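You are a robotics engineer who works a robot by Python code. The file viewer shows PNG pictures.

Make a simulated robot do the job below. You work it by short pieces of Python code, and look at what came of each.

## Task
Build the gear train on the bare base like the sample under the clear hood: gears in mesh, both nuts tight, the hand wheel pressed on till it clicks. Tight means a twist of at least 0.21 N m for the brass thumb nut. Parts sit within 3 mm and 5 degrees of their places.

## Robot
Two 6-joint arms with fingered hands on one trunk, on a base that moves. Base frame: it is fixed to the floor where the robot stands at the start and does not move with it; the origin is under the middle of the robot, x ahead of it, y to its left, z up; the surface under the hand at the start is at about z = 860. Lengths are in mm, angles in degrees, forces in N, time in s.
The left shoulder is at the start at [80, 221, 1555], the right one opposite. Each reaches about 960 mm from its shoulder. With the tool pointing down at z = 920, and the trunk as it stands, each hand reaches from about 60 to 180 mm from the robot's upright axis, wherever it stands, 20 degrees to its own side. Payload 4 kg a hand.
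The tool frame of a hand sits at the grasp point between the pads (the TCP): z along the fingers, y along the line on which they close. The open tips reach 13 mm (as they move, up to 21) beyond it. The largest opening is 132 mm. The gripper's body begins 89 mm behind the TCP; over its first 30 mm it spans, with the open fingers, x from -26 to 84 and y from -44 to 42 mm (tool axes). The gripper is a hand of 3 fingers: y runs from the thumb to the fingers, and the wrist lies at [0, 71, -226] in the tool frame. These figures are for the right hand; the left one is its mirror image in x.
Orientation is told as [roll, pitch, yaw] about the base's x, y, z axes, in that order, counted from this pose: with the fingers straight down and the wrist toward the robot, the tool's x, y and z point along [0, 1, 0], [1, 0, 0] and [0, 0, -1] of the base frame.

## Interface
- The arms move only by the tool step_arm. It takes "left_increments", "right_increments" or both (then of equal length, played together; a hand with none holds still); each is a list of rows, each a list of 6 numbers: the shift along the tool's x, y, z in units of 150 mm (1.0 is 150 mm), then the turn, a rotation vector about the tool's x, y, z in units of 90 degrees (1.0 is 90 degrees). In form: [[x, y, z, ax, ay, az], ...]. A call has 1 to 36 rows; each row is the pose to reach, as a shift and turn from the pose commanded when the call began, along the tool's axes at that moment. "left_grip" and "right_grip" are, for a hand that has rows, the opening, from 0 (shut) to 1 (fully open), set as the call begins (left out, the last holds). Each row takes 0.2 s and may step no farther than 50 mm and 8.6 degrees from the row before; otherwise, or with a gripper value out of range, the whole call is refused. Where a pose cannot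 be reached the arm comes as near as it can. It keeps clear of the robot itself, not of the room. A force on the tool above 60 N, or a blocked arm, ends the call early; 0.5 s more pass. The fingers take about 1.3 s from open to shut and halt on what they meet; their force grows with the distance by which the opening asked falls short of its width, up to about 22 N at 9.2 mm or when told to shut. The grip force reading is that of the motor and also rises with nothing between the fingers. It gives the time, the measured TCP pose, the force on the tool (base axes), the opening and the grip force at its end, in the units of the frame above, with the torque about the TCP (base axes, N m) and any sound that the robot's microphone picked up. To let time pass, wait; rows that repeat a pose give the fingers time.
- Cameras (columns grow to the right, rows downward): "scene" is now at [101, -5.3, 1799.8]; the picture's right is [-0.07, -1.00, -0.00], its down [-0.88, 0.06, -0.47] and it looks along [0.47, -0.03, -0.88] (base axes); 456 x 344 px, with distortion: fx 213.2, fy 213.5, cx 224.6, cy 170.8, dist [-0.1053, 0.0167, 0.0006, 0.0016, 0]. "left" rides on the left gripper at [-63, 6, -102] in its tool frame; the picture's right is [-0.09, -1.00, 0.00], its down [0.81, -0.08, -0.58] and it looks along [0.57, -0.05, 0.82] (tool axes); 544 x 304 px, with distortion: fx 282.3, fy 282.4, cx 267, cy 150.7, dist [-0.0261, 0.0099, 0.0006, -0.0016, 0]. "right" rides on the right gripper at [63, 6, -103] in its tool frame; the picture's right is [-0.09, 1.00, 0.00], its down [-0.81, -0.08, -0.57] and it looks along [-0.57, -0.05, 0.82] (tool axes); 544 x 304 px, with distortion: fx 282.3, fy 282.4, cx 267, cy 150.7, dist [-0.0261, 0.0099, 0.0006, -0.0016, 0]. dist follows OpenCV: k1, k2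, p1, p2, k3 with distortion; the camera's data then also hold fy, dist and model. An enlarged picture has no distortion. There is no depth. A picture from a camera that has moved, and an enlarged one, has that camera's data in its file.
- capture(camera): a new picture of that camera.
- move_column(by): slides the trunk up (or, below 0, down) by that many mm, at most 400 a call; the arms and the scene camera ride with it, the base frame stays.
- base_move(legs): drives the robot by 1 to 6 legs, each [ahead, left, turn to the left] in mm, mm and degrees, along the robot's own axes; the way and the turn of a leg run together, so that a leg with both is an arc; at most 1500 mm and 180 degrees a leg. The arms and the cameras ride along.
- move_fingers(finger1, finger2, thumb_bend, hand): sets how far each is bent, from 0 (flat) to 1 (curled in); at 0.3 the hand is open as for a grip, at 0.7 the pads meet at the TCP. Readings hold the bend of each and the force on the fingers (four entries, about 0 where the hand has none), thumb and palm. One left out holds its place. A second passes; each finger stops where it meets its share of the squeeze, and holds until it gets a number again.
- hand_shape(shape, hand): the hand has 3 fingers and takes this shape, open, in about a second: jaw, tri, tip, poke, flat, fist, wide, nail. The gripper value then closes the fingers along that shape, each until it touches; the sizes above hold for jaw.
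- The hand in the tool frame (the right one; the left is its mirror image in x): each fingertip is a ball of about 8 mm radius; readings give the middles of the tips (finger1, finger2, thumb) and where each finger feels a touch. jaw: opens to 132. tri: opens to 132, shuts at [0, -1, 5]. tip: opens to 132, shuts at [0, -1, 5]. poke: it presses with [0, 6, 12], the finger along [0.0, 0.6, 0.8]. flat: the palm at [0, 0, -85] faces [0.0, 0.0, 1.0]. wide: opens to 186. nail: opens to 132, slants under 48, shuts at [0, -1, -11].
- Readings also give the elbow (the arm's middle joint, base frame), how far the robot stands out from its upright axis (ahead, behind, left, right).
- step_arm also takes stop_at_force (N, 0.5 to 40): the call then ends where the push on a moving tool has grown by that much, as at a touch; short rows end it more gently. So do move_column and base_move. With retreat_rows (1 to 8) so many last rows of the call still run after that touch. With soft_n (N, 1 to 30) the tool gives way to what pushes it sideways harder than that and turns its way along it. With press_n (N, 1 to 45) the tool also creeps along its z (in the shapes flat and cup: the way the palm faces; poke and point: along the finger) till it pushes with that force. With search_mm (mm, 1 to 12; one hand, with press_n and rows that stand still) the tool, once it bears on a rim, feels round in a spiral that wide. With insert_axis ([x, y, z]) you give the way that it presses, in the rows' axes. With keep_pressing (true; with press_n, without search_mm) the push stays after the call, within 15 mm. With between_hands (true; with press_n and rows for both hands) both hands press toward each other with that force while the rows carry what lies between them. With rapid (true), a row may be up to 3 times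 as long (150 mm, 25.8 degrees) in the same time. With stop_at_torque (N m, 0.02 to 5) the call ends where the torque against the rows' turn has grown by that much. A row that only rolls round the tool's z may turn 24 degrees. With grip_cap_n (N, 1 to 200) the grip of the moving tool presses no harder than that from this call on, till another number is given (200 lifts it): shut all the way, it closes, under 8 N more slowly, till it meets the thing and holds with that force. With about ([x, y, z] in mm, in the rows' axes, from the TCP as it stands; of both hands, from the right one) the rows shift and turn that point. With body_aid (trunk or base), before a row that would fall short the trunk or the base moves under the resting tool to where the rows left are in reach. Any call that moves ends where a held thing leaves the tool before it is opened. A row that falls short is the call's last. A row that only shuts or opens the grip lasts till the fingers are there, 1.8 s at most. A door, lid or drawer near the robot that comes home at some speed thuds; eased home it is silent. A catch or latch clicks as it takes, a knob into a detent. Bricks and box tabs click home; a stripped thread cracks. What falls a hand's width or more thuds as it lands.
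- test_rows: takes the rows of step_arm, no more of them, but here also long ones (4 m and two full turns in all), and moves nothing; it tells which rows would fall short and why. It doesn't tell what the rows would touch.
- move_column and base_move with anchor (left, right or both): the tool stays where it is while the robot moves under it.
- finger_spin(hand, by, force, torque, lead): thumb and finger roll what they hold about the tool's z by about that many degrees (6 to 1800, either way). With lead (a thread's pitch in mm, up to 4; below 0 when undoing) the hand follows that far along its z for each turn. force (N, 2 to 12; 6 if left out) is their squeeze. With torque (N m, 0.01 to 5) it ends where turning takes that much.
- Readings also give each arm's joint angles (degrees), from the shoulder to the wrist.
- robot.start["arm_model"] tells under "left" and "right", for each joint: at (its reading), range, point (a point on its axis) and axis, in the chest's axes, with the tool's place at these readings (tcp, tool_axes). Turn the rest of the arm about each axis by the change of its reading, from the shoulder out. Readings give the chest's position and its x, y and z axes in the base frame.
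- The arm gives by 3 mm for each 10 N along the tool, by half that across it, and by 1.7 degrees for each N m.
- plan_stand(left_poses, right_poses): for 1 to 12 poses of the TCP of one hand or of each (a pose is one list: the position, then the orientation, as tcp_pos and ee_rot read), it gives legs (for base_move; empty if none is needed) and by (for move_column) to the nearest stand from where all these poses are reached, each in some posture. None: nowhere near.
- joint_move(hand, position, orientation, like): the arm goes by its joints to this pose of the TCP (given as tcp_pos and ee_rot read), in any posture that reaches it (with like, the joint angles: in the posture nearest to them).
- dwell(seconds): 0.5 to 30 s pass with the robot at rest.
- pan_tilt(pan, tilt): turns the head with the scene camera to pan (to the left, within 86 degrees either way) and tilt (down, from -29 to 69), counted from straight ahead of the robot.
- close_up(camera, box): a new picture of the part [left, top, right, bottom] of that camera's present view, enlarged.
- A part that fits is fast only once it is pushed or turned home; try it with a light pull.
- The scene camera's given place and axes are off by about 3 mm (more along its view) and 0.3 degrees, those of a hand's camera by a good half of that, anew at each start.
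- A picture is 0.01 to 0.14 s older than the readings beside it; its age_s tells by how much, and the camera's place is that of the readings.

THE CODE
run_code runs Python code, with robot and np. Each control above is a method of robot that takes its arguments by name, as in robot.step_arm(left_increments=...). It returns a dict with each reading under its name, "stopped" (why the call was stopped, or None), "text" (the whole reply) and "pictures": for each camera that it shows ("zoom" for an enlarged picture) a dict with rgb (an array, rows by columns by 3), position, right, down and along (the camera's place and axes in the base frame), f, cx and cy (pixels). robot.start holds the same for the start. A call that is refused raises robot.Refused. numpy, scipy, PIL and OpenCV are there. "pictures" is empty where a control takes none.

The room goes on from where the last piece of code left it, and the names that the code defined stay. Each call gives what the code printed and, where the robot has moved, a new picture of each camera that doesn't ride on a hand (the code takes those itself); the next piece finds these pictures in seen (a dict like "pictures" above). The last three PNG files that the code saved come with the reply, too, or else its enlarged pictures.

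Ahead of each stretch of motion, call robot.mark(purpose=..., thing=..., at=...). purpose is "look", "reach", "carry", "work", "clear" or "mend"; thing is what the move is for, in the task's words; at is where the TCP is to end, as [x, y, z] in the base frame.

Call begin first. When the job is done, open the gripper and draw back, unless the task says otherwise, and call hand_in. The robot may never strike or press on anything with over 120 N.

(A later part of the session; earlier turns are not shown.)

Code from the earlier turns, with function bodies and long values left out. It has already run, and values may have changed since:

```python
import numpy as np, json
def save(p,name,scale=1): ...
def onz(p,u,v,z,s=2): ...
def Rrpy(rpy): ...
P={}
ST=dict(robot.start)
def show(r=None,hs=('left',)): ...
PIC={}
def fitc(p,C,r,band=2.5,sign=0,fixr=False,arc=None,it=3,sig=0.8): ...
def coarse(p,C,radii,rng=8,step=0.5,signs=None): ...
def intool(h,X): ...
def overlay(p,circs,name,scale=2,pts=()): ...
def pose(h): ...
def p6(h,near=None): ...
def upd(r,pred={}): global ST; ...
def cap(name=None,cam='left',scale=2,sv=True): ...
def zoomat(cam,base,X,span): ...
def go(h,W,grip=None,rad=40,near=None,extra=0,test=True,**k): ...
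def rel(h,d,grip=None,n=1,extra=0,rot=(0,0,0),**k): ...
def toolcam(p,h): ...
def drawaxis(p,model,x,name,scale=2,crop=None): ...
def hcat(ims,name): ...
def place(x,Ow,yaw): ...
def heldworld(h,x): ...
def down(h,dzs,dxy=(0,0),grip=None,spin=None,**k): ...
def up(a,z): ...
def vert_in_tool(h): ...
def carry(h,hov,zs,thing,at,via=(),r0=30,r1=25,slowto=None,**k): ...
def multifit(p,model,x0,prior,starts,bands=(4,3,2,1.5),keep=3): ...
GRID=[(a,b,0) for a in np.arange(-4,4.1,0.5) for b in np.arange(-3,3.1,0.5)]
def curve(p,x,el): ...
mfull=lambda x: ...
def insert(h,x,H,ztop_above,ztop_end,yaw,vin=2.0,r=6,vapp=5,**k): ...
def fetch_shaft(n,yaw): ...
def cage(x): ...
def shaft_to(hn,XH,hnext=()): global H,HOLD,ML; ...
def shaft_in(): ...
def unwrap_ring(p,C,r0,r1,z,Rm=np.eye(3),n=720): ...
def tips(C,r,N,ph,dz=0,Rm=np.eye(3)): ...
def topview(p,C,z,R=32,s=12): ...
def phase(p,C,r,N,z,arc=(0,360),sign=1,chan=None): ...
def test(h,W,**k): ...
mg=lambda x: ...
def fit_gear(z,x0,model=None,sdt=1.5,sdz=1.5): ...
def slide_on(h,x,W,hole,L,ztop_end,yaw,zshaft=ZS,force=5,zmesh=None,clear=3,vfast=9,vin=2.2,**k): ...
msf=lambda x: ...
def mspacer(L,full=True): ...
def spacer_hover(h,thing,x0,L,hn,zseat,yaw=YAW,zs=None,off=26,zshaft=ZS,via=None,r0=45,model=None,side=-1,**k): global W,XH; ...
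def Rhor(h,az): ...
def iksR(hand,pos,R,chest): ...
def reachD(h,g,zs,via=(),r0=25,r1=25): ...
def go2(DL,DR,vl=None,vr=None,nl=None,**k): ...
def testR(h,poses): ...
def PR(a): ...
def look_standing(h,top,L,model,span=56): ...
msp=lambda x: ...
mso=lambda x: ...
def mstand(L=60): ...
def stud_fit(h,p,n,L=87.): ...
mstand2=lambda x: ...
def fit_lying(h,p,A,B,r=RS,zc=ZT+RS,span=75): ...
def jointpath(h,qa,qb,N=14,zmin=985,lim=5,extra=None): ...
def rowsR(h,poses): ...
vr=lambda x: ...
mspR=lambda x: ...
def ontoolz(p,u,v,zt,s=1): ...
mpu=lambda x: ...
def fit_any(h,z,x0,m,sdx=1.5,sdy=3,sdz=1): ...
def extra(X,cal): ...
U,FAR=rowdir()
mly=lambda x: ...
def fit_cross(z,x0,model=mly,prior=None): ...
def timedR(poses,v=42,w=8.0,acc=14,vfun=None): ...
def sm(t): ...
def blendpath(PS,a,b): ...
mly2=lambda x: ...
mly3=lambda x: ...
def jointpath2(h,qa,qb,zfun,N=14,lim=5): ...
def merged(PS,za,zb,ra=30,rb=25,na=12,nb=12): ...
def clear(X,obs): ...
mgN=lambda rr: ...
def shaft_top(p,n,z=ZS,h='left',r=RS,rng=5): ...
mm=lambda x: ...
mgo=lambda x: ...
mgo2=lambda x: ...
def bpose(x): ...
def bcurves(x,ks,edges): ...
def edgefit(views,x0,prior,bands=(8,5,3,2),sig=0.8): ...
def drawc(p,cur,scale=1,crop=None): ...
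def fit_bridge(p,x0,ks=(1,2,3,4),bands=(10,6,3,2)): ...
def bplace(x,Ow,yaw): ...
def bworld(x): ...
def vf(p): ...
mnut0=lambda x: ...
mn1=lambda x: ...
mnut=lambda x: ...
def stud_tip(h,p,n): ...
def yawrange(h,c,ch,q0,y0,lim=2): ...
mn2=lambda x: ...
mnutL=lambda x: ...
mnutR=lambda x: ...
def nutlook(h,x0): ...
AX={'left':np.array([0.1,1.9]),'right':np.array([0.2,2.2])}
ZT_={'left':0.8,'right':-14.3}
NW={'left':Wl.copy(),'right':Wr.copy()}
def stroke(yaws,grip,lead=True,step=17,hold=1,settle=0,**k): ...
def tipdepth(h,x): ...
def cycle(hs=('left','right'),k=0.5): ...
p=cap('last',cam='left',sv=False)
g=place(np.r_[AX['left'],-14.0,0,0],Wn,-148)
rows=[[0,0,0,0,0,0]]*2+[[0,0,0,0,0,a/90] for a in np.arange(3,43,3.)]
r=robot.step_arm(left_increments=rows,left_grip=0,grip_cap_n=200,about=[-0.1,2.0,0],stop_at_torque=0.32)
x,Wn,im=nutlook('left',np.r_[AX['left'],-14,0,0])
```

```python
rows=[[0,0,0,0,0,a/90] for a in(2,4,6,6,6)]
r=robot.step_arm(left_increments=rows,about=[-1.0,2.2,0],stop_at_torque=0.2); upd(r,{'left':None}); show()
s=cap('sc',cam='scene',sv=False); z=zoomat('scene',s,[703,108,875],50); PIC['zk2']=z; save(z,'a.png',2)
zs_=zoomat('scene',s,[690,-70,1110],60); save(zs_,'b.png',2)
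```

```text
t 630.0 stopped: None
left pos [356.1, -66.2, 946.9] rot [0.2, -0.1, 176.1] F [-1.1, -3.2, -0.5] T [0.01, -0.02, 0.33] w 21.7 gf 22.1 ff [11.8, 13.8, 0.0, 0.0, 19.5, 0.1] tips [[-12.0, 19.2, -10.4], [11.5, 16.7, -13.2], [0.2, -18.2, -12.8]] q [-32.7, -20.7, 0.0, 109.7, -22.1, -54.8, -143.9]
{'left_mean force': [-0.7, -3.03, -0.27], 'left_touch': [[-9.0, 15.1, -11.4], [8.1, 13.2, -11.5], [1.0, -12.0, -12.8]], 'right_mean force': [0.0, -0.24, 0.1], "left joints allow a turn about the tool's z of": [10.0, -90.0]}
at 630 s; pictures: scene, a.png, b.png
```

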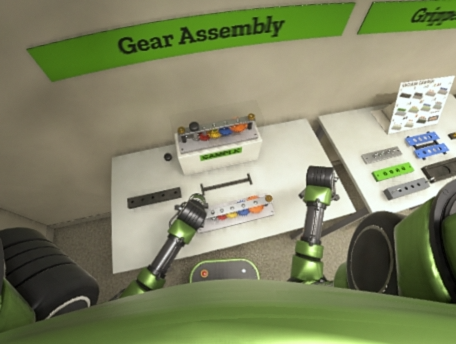

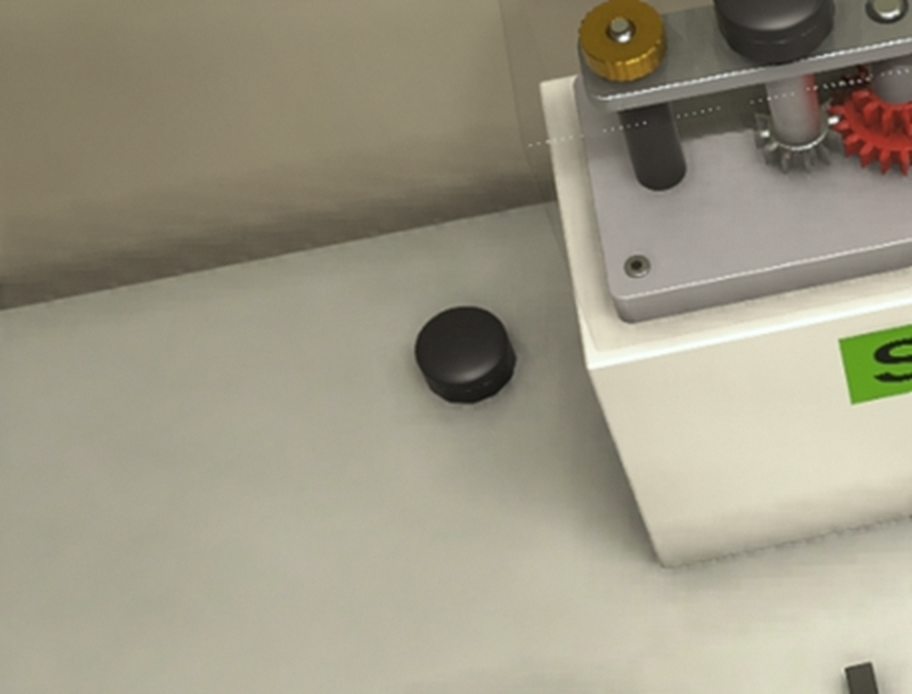

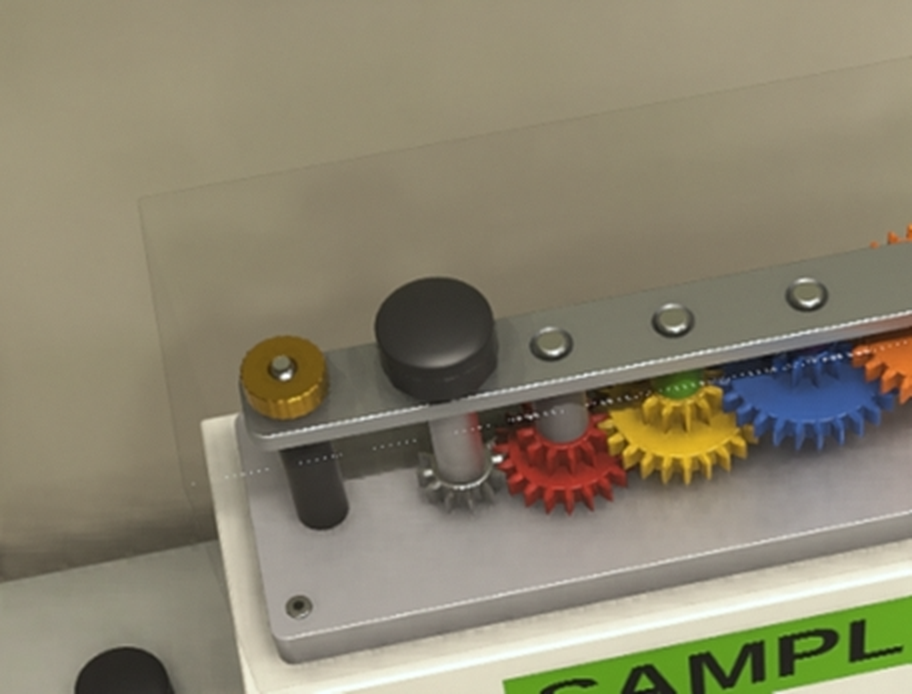

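```python
za,zb=PIC['zk'],PIC['zk2']
th=np.radians(np.arange(0,360,5.)); cc=np.stack([np.cos(th),np.sin(th),0*th],1); tn=np.stack([-np.sin(th),np.cos(th),0*th],1)
def kn(x):
    far=(cc[:,0]>-0.2); near=cc[:,0]<-0.5
    return [(np.r_[x[0],x[1],x[2]]+x[3]*cc[far],tn[far]),(np.r_[x[0],x[1],860.8]+x[4]*cc[near],tn[near])]
x,sd,q=edgefit([(za,kn),(zb,kn)],[703,109,880,20.5,20],lambda x:[],bands=(6,4,3,2)); print(x,sd,q); KN=x
hcat([drawc(za,kn(x),4,120),drawc(zb,kn(x),4,120)],'t.png')
c0=onz(zb,662,568,860.3); print('pedestal corner',c0,(np.r_[x[:2],860]-c0)@U,(np.r_[x[:2],860]-c0)@FAR)
for zt in(1000,1010,1020,1030): print(zt,onz(zb,588,367,zt).round(1),onz(zb,541,83,zt).round(1))
for zt in(1150,1165,1180,1195): print('hood',zt,onz(zs_,190,485,zt).round(1),onz(zs_,140,200,zt).round(1))
```

```text
[705.78 110.4  876.12  20.49  20.99] [0.91 0.27 1.32 0.28 0.77] [0.98, 0.95]
pedestal corner [594.7   19.87 860.3 ] -69.76033741927668 125.1747696912292
1000 [ 612.7   25.5 1000. ] [ 753.2   50.2 1000. ]
1010 [ 606.5   23.4 1010. ] [ 745.2   47.7 1010. ]
1020 [ 600.2   21.2 1020. ] [ 737.3   45.2 1020. ]
1030 [ 593.9   19.  1030. ] [ 729.3   42.8 1030. ]
hood 1150 [ 607.7   15.9 1150. ] [ 734.3   39.7 1150. ]
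hood 1165 [ 596.3   12.1 1165. ] [ 720.2   35.4 1165. ]
hood 1180 [ 584.9    8.4 1180. ] [ 706.    31.1 1180. ]
hood 1195 [ 573.6    4.6 1195. ] [ 691.8   26.8 1195. ]
at 630 s; pictures: t.png
```

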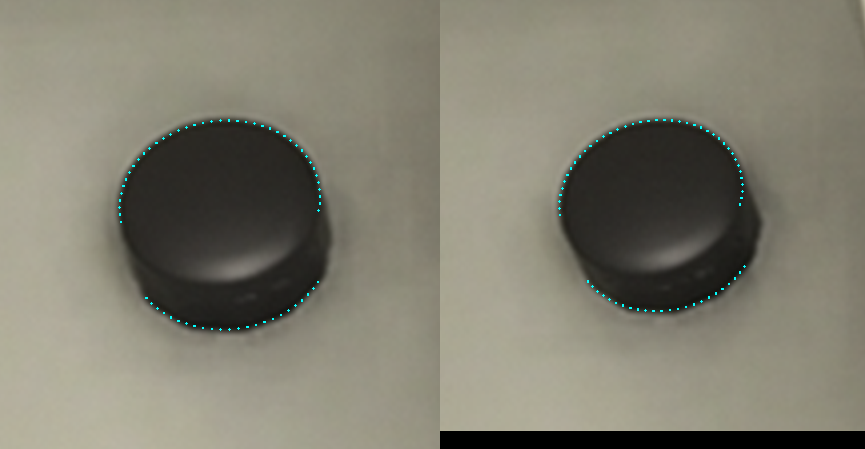

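```python
DZ=167.7
pts=[onz(zs_,u,v,zz+DZ) for u,v,zz in[(281,364,964.8),(551,341,950),(673,319,950),(806,293,950)]]; print(np.round(pts,1),[round(np.linalg.norm((pts[i]-pts[0])[:2]),1) for i in(1,2,3)])
h1s=pts[1]-40*U; print(h1s)
def ks(x):
    far=(cc[:,0]>-0.2); near=cc[:,0]<-0.5
    return [(np.r_[h1s[0],h1s[1]+x[2],x[0]+DZ]+20.5*cc[far],tn[far]),(np.r_[h1s[0],h1s[1]+x[2],x[1]+DZ]+20.8*cc[near],tn[near])]
x,sd,q=edgefit([(zs_,ks)],[968,950,0],lambda x:[],bands=(8,6,4,3,2)); print(x,sd,q); drawc(zs_,ks(x),4,150).save('t.png')
ch=np.array(ST['chest position']); XK=np.array([0,1.5,-2.5,-5,0])
for dz in(-105,-140):
    for yaw in(-168,-163,-158):
        g=place(XK,[705.5,110.5,879],yaw); print(dz,yaw,g.round(1),iksR('left',g[:3],Rrpy(g[3:]),ch+[0,0,dz])[:1],iksR('left',np.r_[g[:2],940],Rrpy(g[3:]),ch+[0,0,dz])[:1],'wrist',round((g[:3]+Rrpy(g[3:])@[0,71,-226]-c0)@U))
```

```text
[[ 671.3   -9.1 1132.5]
 [ 687.5 -102.8 1117.7]
 [ 694.7 -147.1 1117.7]
 [ 703.5 -196.  1117.7]] [np.float64(95.1), np.float64(140.0), np.float64(189.7)]
[ 680.55  -63.39 1117.7 ]
[971.46 953.21   0.09] [0.3  0.44 0.21] [0.94]
-105 -168 [ 707.   110.6  876.5    5.     0.  -168. ] [[5, 31, 54, -1, -44, -170]] [[5, 29, 67, -1, -56, -170]] wrist -87
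-105 -163 [ 707.   110.7  876.5    5.     0.  -163. ] [[4, 30, 54, -7, -45, -162]] [[4, 29, 67, -6, -56, -164]] wrist -81
-105 -158 [ 707.   110.9  876.5    5.     0.  -158. ] [[3, 30, 54, -12, -46, -154]] [[3, 29, 67, -10, -57, -157]] wrist -75
-140 -168 [ 707.   110.6  876.5    5.     0.  -168. ] [[5, 29, 62, -1, -51, -170]] [[5, 29, 72, -1, -61, -171]] wrist -87
-140 -163 [ 707.   110.7  876.5    5.     0.  -163. ] [[4, 29, 62, -6, -51, -163]] [[4, 29, 72, -5, -62, -164]] wrist -81
-140 -158 [ 707.   110.9  876.5    5.     0.  -158. ] [[3, 29, 62, -10, -52, -156]] [[3, 29, 72, -9, -63, -158]] wrist -75
at 630 s; pictures: t.png
```

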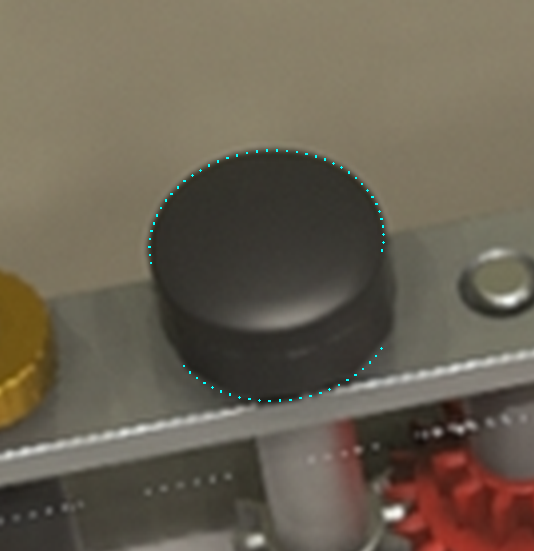

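```python
robot.mark(purpose='clear',thing='thumb nut',at=[356.,-66.,985.])
rel('left',[0,0,0],grip=0.33)
down('left',[-6,-20,-34,-40]); show()
g=place(XK,[705.5,110.5,879],-163)
robot.mark(purpose='reach',thing='hand wheel',at=[float(v) for v in g[:3]])
upd(robot.hand_shape(shape='jaw',hand='left'))
r=robot.move_column(by=-105,anchor='both'); upd(r); print(ST['chest position'])
hv=up(g,912)
go('left',[[520,95,985,4,0,-168],up(g,950),hv],grip=0.42,rad=[90,(60,30)],near=-180,acc=10); show()
p=cap('last',cam='left',sv=False); save(p,'a.png',2); z=zoomat('left',p,[705.5,110.5,872],60); save(z,'b.png',2)
```

```text
t 632.6 stopped: None
left pos [355.4, -65.4, 984.9] rot [0.0, -0.2, 175.5] F [-0.3, -0.4, 0.2] T [0.01, 0.02, -0.02] w 43.2 gf 0.0 ff [0.0, 0.1, 0.0, 0.0, 0.0, 0.1] tips [[-12.3, 30.2, -10.8], [12.2, 30.4, -10.5], [0.0, -30.2, -12.2]] q [-32.5, -21.3, 0.0, 116.7, -20.1, -60.6, -147.6]
{"left joints allow a turn about the tool's z of": [10.0, -80.0]}
[0.8, -149.6, 1477.1]
t 639.1 stopped: None
left pos [709.0, 109.9, 911.9] rot [5.2, 0.0, -163.2] F [0.3, 0.2, 0.7] T [0.0, 0.02, -0.01] w 54.7 gf 0.1 ff [0.1, 0.0, 0.1, 0.0, 0.0, 0.0] tips [[-12.3, 36.1, 4.9], [12.1, 35.7, 5.1], [-0.7, -37.1, 4.4]] q [3.9, 28.1, 0.0, 63.9, -5.6, -51.9, -163.3]
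{"left joints allow a turn about the tool's z of": [0.0, -90.0]}
at 639 s; pictures: scene, a.png, b.png
```

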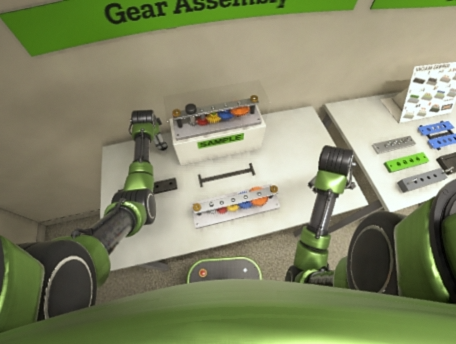

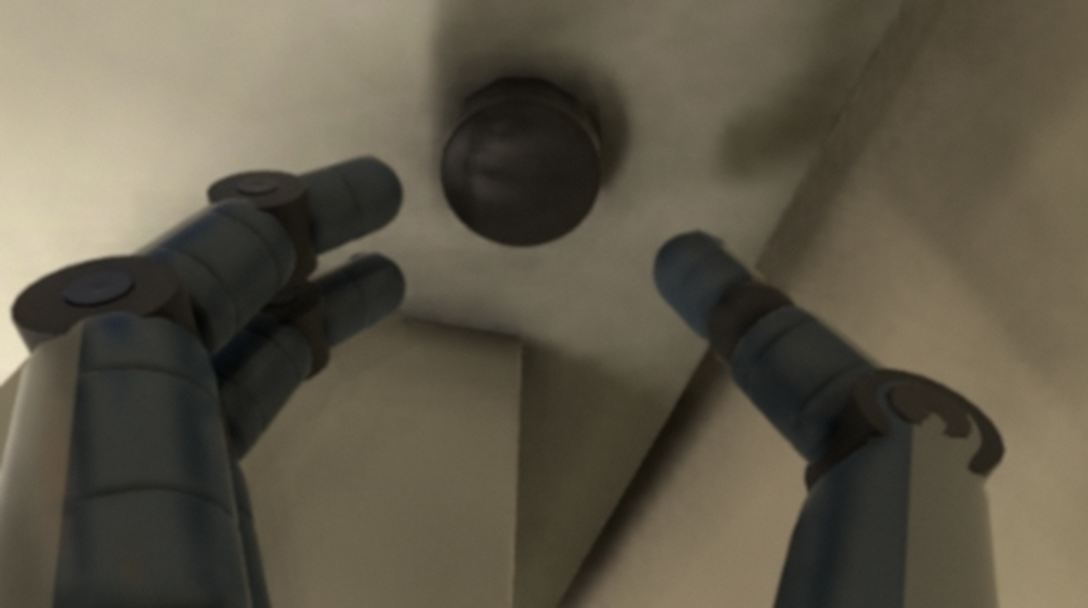

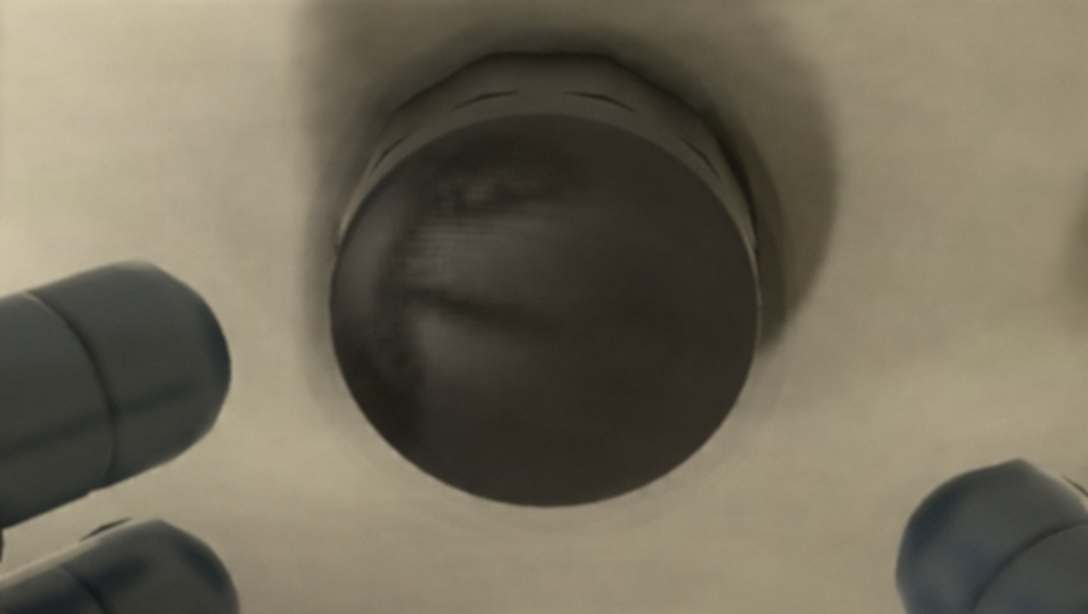

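```python
zh=z; cd=zh['position'][:2]-[705.5,110.5]; cd/=np.linalg.norm(cd); nh=cc[:,:2]@cd>0.65
def kh(x): return [(np.r_[x[0],x[1],x[2]]+x[3]*cc,tn),(np.r_[x[0],x[1],x[5]]+x[4]*cc[nh],tn[nh])]
def ksn(x):
    far=(cc[:,0]>-0.2); near=cc[:,0]<-0.5; o=np.r_[x[6],x[7],0]
    return [(o+np.r_[x[0],x[1],x[2]]+x[3]*cc[far],tn[far]),(o+np.r_[x[0],x[1],x[5]]+x[4]*cc[near],tn[near])]
for z0 in(876,879):
    x,sd,q=edgefit([(zh,kh),(za,ksn),(zb,ksn)],[704.5,110.5,z0,20.5,20.5,860.8,0,0],lambda x:[(x[5]-860.5)/1.5,x[6]/1.5,x[7]/1.5,(x[4]-x[3])/.5],bands=(16,8,4,3,2)); print(x,sd,q)
KN=x; drawc(zh,kh(x),2).save('t.png'); print(intool('left',x[:3]))
```

```text
[705.29 111.39 877.39  20.61  20.84 861.6   -0.38  -1.25] [0.15 0.42 0.83 0.13 0.35 0.74 0.39 0.57] [0.86, 0.98, 0.97]
[705.3  111.39 877.37  20.61  20.85 861.59  -0.38  -1.24] [0.15 0.42 0.83 0.13 0.35 0.73 0.39 0.57] [0.87, 0.98, 0.97]
[-5.66  2.95 34.18]
at 639 s; pictures: t.png
```

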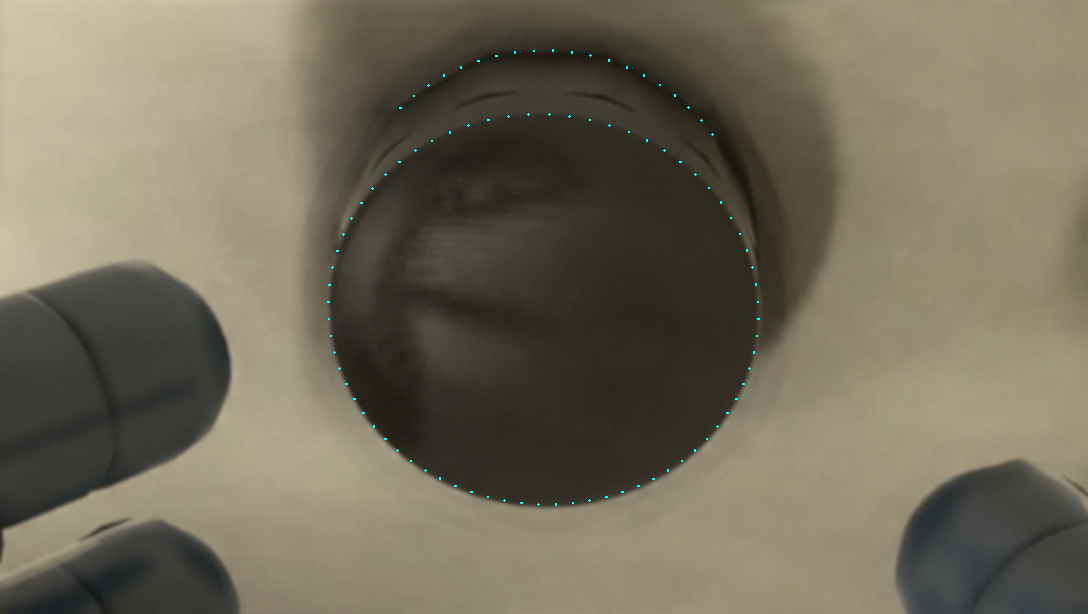

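```python
XK=np.array([0.45,1.2,-0.3,-5,0]); g=place(XK,KN[:3],-163); print(g)
go('left',[g],v=14,acc=6); show()
mk=lambda x:[('ring',0,20.61,0,354),('ring',15.8,20.85,135,225)]
p=cap('last',cam='left',sv=False); t,R=pose('left'); z=zoomat('left',p,t+R@[0,0,6],66); a_,b_=vert_in_tool('left')
x,sd,q=multifit(toolcam(z,'left'),mk,np.r_[XK[:3],a_,b_],lambda x:[(x[3]-a_)/.2,(x[4]-b_)/.2,(x[2]-XK[2])/1.5],GRID,bands=(8,5,3,2)); print(x,sd,q); drawaxis(toolcam(z,'left'),mk,x,'t.png',2)
```

```text
[ 706.32  112.14  877.04    5.      0.   -163.  ]
t 640.6 stopped: None
left pos [706.7, 112.3, 877.2] rot [5.2, 0.1, -163.2] F [0.7, -0.3, -0.2] T [0.01, -0.02, -0.04] w 54.7 gf 0.0 ff [0.0, 0.0, 0.0, 0.0, 0.0, 0.0] tips [[-12.3, 36.1, 4.9], [12.1, 35.7, 5.1], [-0.7, -37.1, 4.4]] q [4.0, 28.5, 0.0, 57.4, -6.1, -45.8, -162.7]
{"left joints allow a turn about the tool's z of": [0.0, -70.0]}
[-0.66  1.05 -0.47 -5.07  0.07] [0.17 0.07 0.25 0.19 0.19] 0.8918918918918919
at 641 s; pictures: scene, t.png
```

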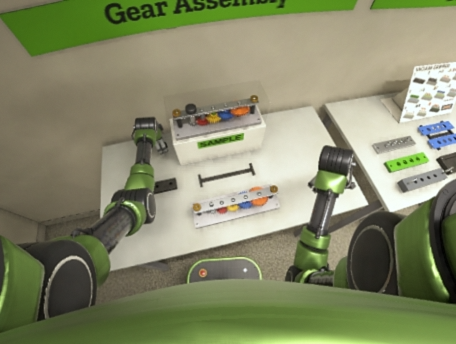

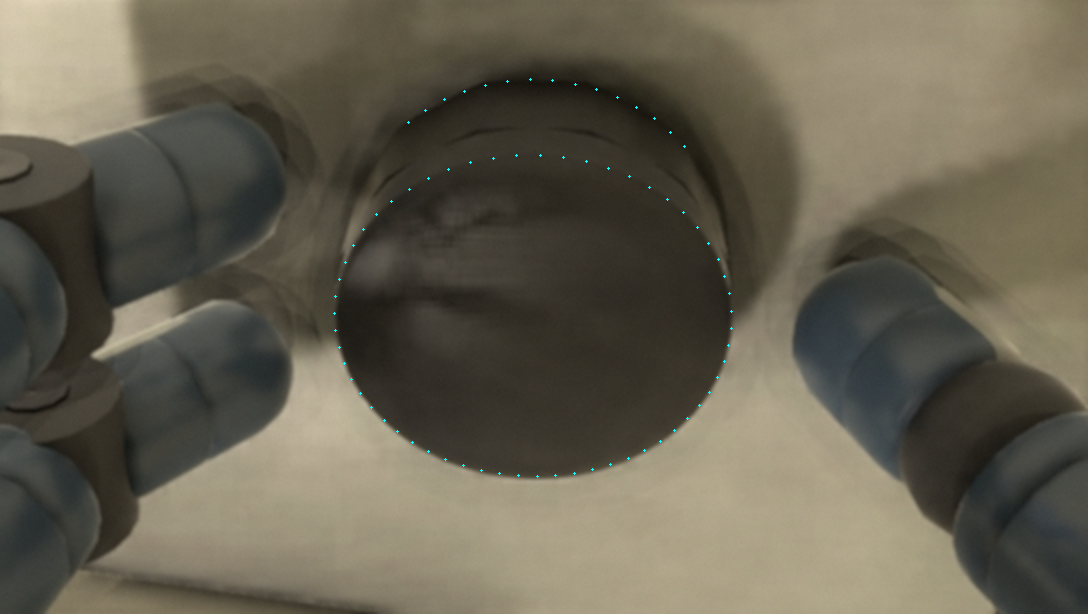

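```python
rel('left',[-1.1,0,0.2],grip=0,grip_cap_n=14,extra=5); show()
XK=np.array([0.45,1.2,-0.5,-5,0]); yw=-168
hov=place(XK,np.r_[P['h1'][:2],965.5+17+10]-48*U,yw)
v1=np.r_[500,95,985,5,0,-165]; v2=hov.copy(); v2[:3]+=[25,45,3]
carry('left',hov,950,'hand wheel',place(XK,np.r_[P['h1'][:2],971],yw),via=[v1,v2],r0=50,r1=35,acc=10); show()
p=cap('last',cam='left',sv=False); save(p,'a.png',2); t,R=pose('left'); z=zoomat('left',p,t+R@[0,0,6],66)
XK2,sd,q=fit_any('left',z,XK,mk,sdx=2,sdy=2,sdz=1); print(XK2,sd,q)
W,im=shaft_top(p,'h1',z=965.5); hcat([im,drawaxis(toolcam(z,'left'),mk,XK2,None,2,60)],'t.png')
```

```text
t 642.2 stopped: None
left pos [706.0, 112.7, 876.7] rot [5.2, 0.1, -163.2] F [-0.1, 1.0, 0.2] T [0.01, 0.03, 0.01] w 34.6 gf 11.7 ff [6.2, 6.1, 0.0, 0.1, 12.1, 0.0] tips [[-12.1, 25.4, 4.9], [11.0, 27.2, 5.3], [-0.7, -25.4, 3.7]] q [4.1, 28.4, 0.0, 57.6, -6.0, -45.9, -162.9]
{'left_mean force': [-0.01, 0.26, 0.04], 'left_touch': [[-8.3, 20.7, 4.2], [8.8, 22.4, 5.4], [-0.6, -18.6, 4.3]], 'right_mean force': [0.2, 0.09, -0.01], "left joints allow a turn about the tool's z of": [0.0, -70.0]}
t 645.9 stopped: None
left pos [356.8, -72.1, 991.9] rot [4.9, -0.1, -167.6] F [0.4, 0.1, 0.0] T [0.01, 0.03, -0.01] w 33.9 gf 10.1 ff [5.0, 5.2, 0.1, 0.0, 9.5, 0.0] tips [[-12.4, 24.6, 5.2], [12.4, 25.4, 5.6], [-0.7, -25.4, 3.7]] q [-34.5, -18.0, 0.0, 132.8, -25.2, -83.1, -135.5]
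{'left_touch': [[-9.1, 19.5, 3.8], [9.0, 20.9, 5.3], [1.0, -19.1, 4.9]], "left joints allow a turn about the tool's z of": [30.0, -50.0]}
[ 0.63  1.77 -1.28 -6.19  0.1 ] [0.16 0.09 0.3  0.48 0.53] 0.8108108108108109
top h1 [ 363.54 -118.24  965.68] [-0.18  0.48  0.18] q 0.62
at 646 s; pictures: scene, a.png, t.png
```

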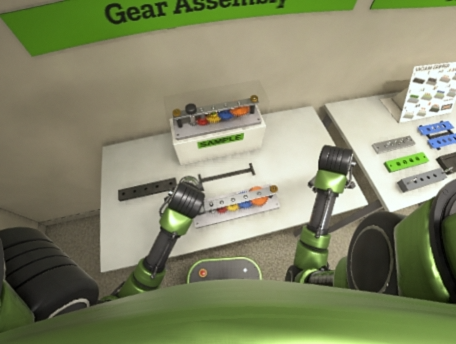

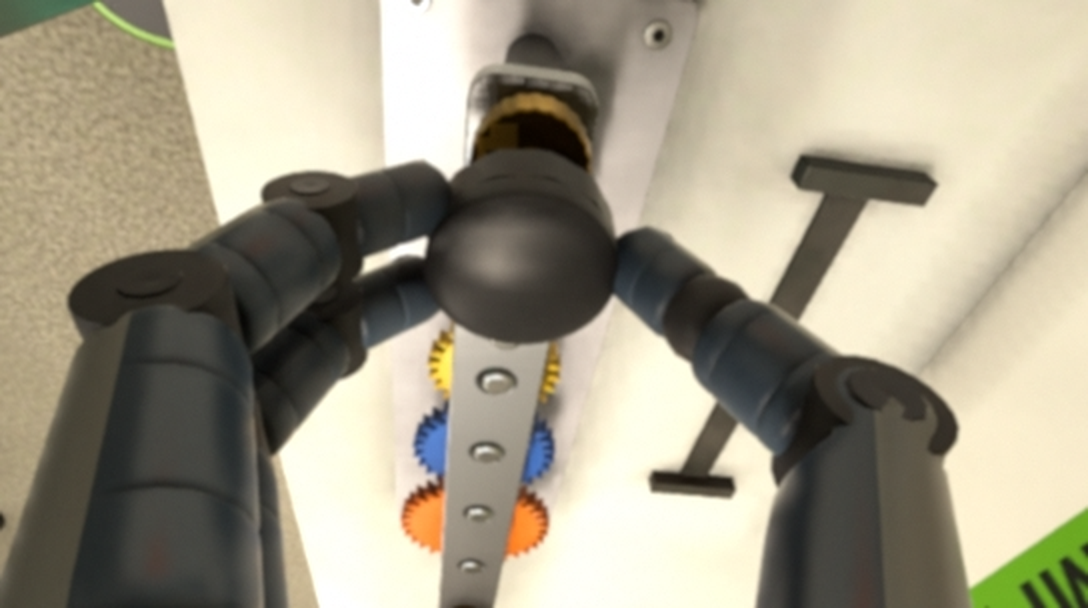

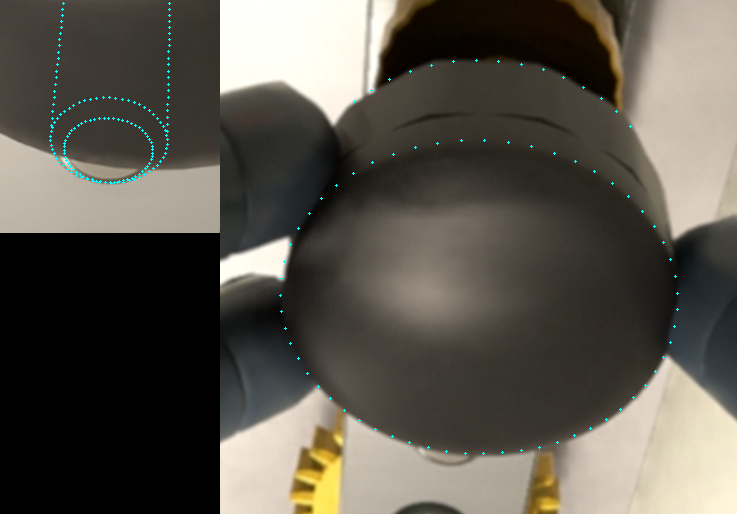

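```python
zz=zoomat('left',p,np.r_[P['h2'][:2],946],30); C,r_,q=fitc(zz,coarse(zz,np.r_[P['h2'][:2],946],[7.9],2),7.9,band=0.8); c2=C-40*U; print(C,r_,q,c2)
c=(c2[:2]+W[:2]+P['h1'][:2])/3; print(c); assert np.linalg.norm(c-W[:2])<1.2
XK=np.array([0.5,1.75,-1.0,-5.7,0.1])
a=place(XK,np.r_[c,992.5],-168); b=place(XK,np.r_[c,970],-168); dz=a[2]-992.5
r=go('left',[a,b],rad=[(10,6)],v=5,w=1.5,acc=4,vfun=lambda p:5 if p[2]-dz>986 else 1.8,stop_at_force=4); show()
print('top now',heldworld('left',XK)[0])
p=cap('last',cam='left',sv=False); save(p,'a.png',2); t,R=pose('left'); z=zoomat('left',p,t+R@[0,0,6],66)
XK2,sd,q=fit_any('left',z,XK,mk,sdx=2,sdy=2,sdz=1.5); print(XK2,sd,q,heldworld('left',XK2))
```

```text
[ 370.35 -159.21  946.  ] 7.931400190645814 0.8777777777777778 [ 363.37 -119.82  946.  ]
[ 363.54 -118.93]
t 650.7 stopped: None
left pos [365.7, -116.4, 970.4] rot [6.0, 0.2, -168.0] F [-0.9, 2.0, 2.2] T [0.01, 0.03, 0.01] w 33.8 gf 14.3 ff [6.5, 6.5, 0.1, 0.0, 12.9, 0.0] tips [[-12.4, 24.6, 5.2], [12.4, 25.4, 5.6], [-0.7, -25.4, 3.7]] q [-40.9, -14.2, 0.0, 125.8, -28.2, -81.8, -128.4]
{'left_touch': [[-9.7, 20.8, 3.9], [8.3, 20.6, 5.2], [1.0, -19.2, 4.8]], "left joints allow a turn about the tool's z of": [30.0, -50.0]}
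top now [ 363.78 -118.1   970.67]
[ 0.59  1.93 -1.78 -6.21  0.09] [0.15 0.08 0.3  0.49 0.48] 0.8108108108108109 (array([ 363.58, -118.58,  971.84]), array([ 0.  ,  0.01, -1.  ]))
at 651 s; pictures: scene, a.png
```

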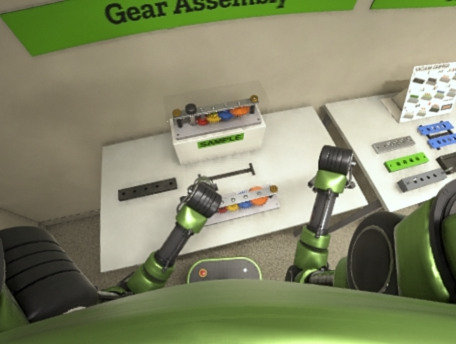

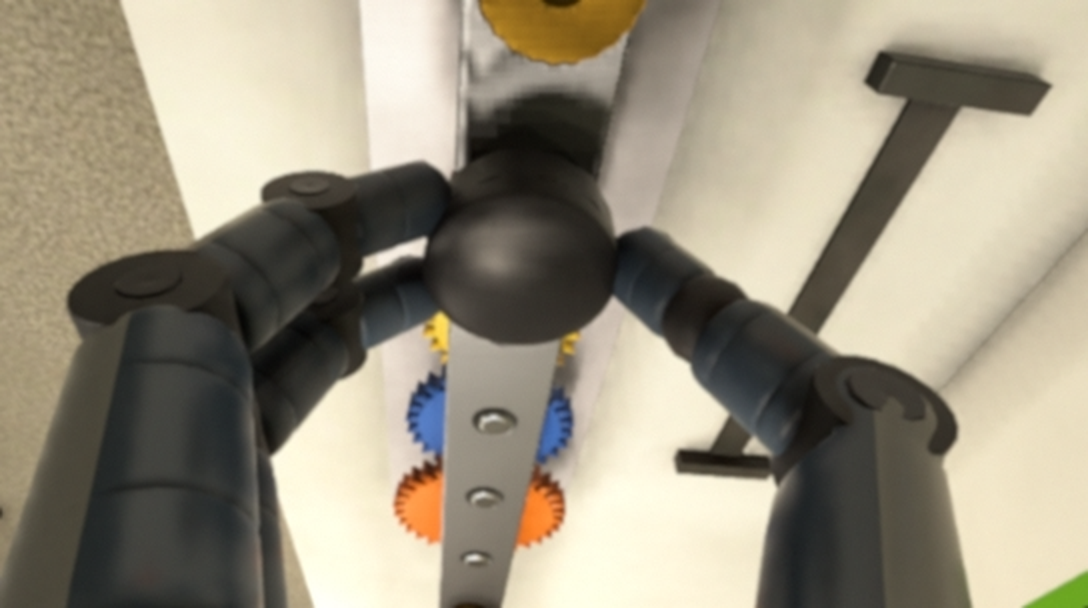

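```python
robot.mark(purpose='work',thing='hand wheel',at=[365.5,-116.2,967.])
r=down('left',[1,2.5,4,5.5,7,8,9],dxy=(-0.1,0.3),grip=0,grip_cap_n=200,stop_at_force=22); show()
print([l for l in r['text'].split('\n') if any(w in l for w in('sound','hear','click','micro'))])
p=cap('last',cam='left',sv=False); save(p,'a.png',2); t,R=pose('left'); z=zoomat('left',p,t+R@[0,0,6],66)
XK3,sd,q=multifit(toolcam(z,'left'),mk,XK2,lambda x:[(x[3]-XK2[3])/1,(x[4]-XK2[4])/1,(x[2]-XK2[2])/4],[(u,v,w) for u in(-1,0,1) for v in(-1,0,1) for w in np.arange(-8,1.1,.5)],bands=(8,5,3,2)); print(XK3,q,heldworld('left',XK3)[0]); drawaxis(toolcam(z,'left'),mk,XK3,'t.png',2)
```

```text
t 652.3 stopped: None
left pos [364.5, -118.2, 967.6] rot [6.0, 0.4, -167.9] F [-0.1, 3.3, 16.2] T [-0.03, 0.0, 0.04] w 35.3 gf 22.4 ff [12.5, 11.3, 0.0, 0.0, 24.6, 0.0] tips [[-12.2, 24.8, 4.1], [12.4, 25.4, 5.6], [-0.2, -23.8, 2.4]] q [-40.8, -14.4, 0.0, 125.4, -28.2, -81.1, -128.1]
{'left_touch': [[-9.4, 19.7, 3.8], [9.4, 22.3, 3.5], [0.9, -19.5, 2.7]], "left joints allow a turn about the tool's z of": [30.0, -50.0], 'heard': 'snap'}
['heard: snap']
[ 0.68  2.47 -3.75 -6.   -0.16] 0.7702702702702703 [ 362.46 -118.82  971.37]
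at 652 s; pictures: scene, a.png, t.png
```

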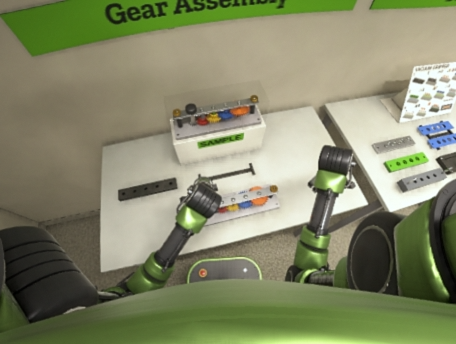

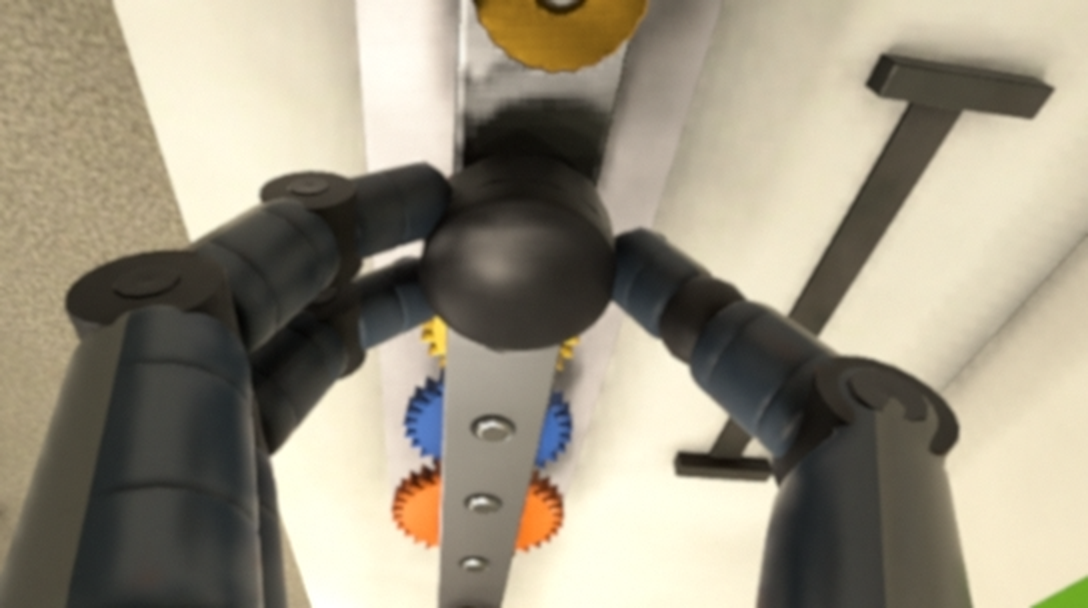

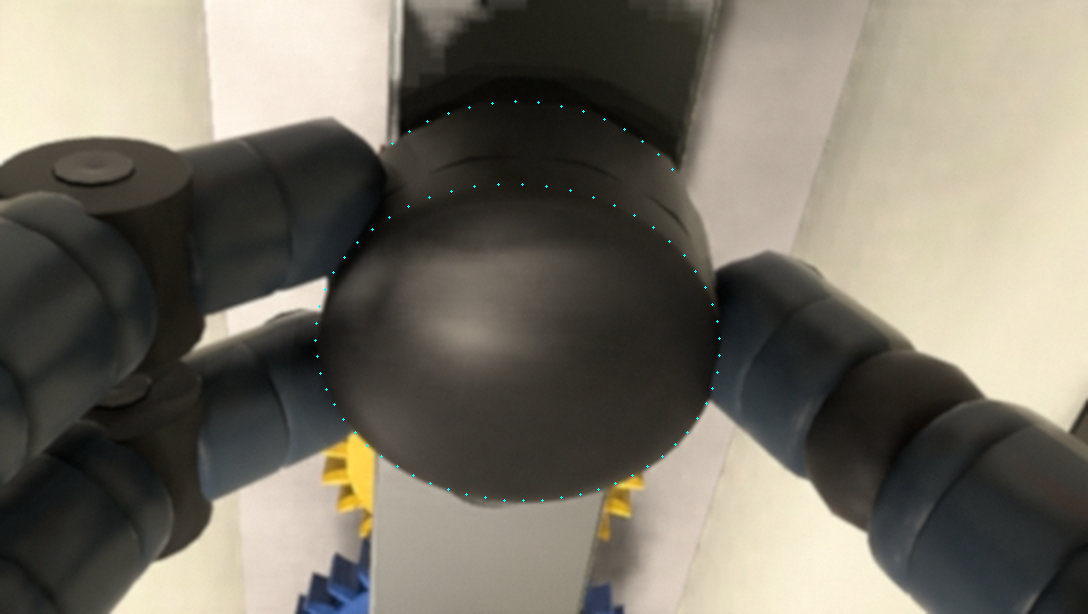

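```python
r=robot.step_arm(left_increments=[(np.r_[pose('left')[1].T@[0,0,d]/150,0,0,0]).tolist() for d in(3,6,8,9.5,10.5,10.5,10.5)]); upd(r,{'left':None}); show()
p=cap('last',cam='left',sv=False); t,R=pose('left'); z=zoomat('left',p,t+R@[0,0,6],66)
XK4,sd,q=multifit(toolcam(z,'left'),mk,XK2,lambda x:[(x[3]-XK2[3])/1,(x[4]-XK2[4])/1,(x[2]-XK2[2])/4],[(u,v,w) for u in(-1,0,1) for v in(-1,0,1) for w in np.arange(-4,4.1,.5)],bands=(8,5,3,2)); print(XK4,q,heldworld('left',XK4)[0]); save(p,'a.png',2)
```

```text
t 654.2 stopped: None
left pos [365.0, -116.8, 968.8] rot [5.9, 0.3, -168.0] F [-0.5, 0.2, -3.4] T [-0.01, -0.02, -0.02] w 34.0 gf 22.3 ff [11.0, 11.6, 0.0, 0.0, 20.2, 0.0] tips [[-12.1, 25.8, 4.7], [12.4, 25.4, 5.6], [0.2, -24.2, 4.4]] q [-40.8, -14.3, 0.0, 125.8, -28.1, -81.8, -128.5]
{'left_mean force': [-0.68, 0.93, -2.55], 'left_touch': [[-10.0, 19.7, 4.2], [9.3, 21.0, 5.1], [1.1, -18.7, 4.3]], 'right_mean force': [-0.02, 0.1, -0.06], "left joints allow a turn about the tool's z of": [30.0, -50.0]}
[ 0.68  2.16 -2.08 -6.39  0.01] 0.7702702702702703 [ 362.7  -117.33  970.85]
at 654 s; pictures: scene, a.png
```

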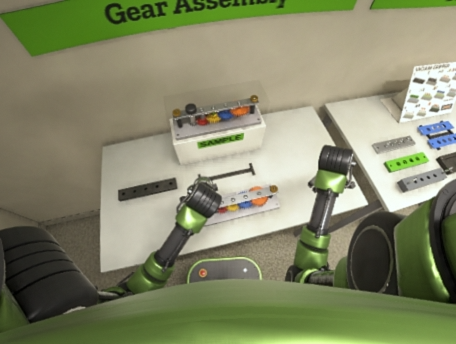

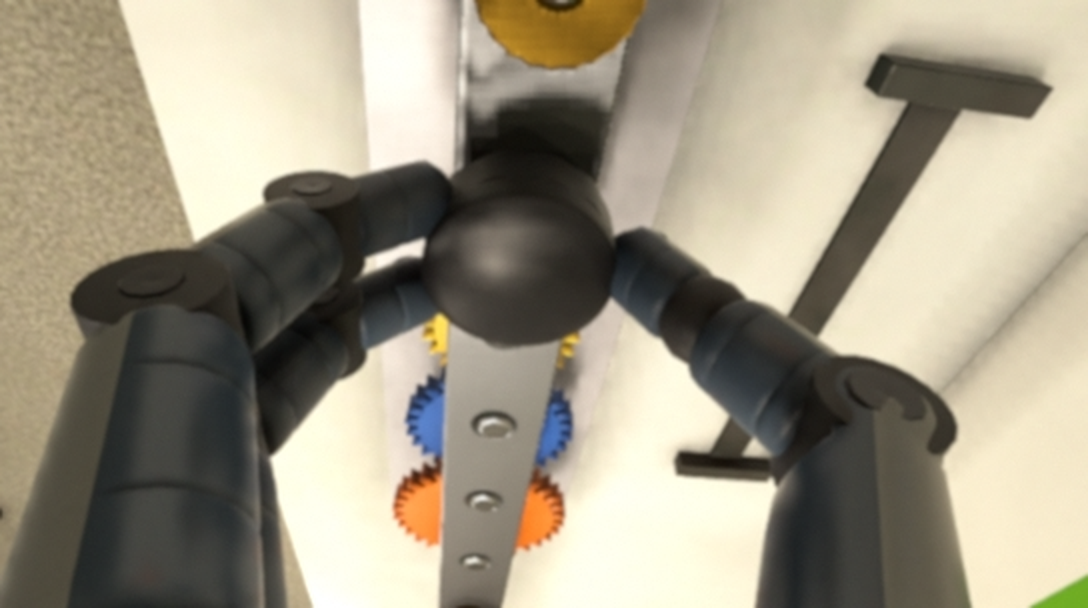

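```python
robot.mark(purpose='clear',thing='hand wheel',at=[380.,110.,1045.])
rel('left',[0,0,0],grip=0.45)
a=p6('left',-168); go('left',[up(a,1045),[380,110,1045,0,0,-160]],rad=[(45,60)],acc=10); show(hs=('left','right'))
s=cap('sc',cam='scene',sv=False); z=zoomat('scene',s,[380,-215,935],265); save(z,'a.png',3)
zs2=zoomat('scene',s,[697,-160,1100],265); save(zs2,'b.png',2)
overlay(z,[(np.r_[P['h1'][:2],971.2],20.6),(np.r_[P['sL'][:2],960.6],14.7),(np.r_[P['sR'][:2],960.6],14.7)]+[(np.r_[P[n][:2],946],7.8) for n in('h2','h3','h4','h5')],'t.png',3)
```

```text
t 658.0 stopped: None
left pos [380.1, 107.7, 1046.5] rot [0.2, -0.1, -160.4] F [0.1, -0.4, 0.1] T [0.0, -0.02, 0.03] w 58.8 gf 0.1 ff [0.0, 0.0, 0.0, 0.0, 0.0, 0.0] tips [[-12.1, 38.0, 5.9], [11.6, 37.3, 4.8], [0.0, -37.9, 4.5]] q [3.5, -16.2, 0.0, 141.5, -10.1, -86.4, -166.8]
right pos [389.5, -518.3, 1030.4] rot [0.1, 0.2, 121.9] F [0.8, 0.3, -0.1] T [0.01, 0.03, -0.02] w 42.9 gf 0.1 ff [0.0, 0.0, 0.0, 0.1, 0.0, 0.0] tips [[12.3, 29.6, -11.4], [-11.2, 30.4, -10.7], [0.2, -30.7, -11.5]] q [18.0, -9.1, 0.0, 132.3, -24.7, -90.4, -147.4]
{"left joints allow a turn about the tool's z of": [0.0, -60.0]}
at 658 s; pictures: scene, a.png, b.png, t.png
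```

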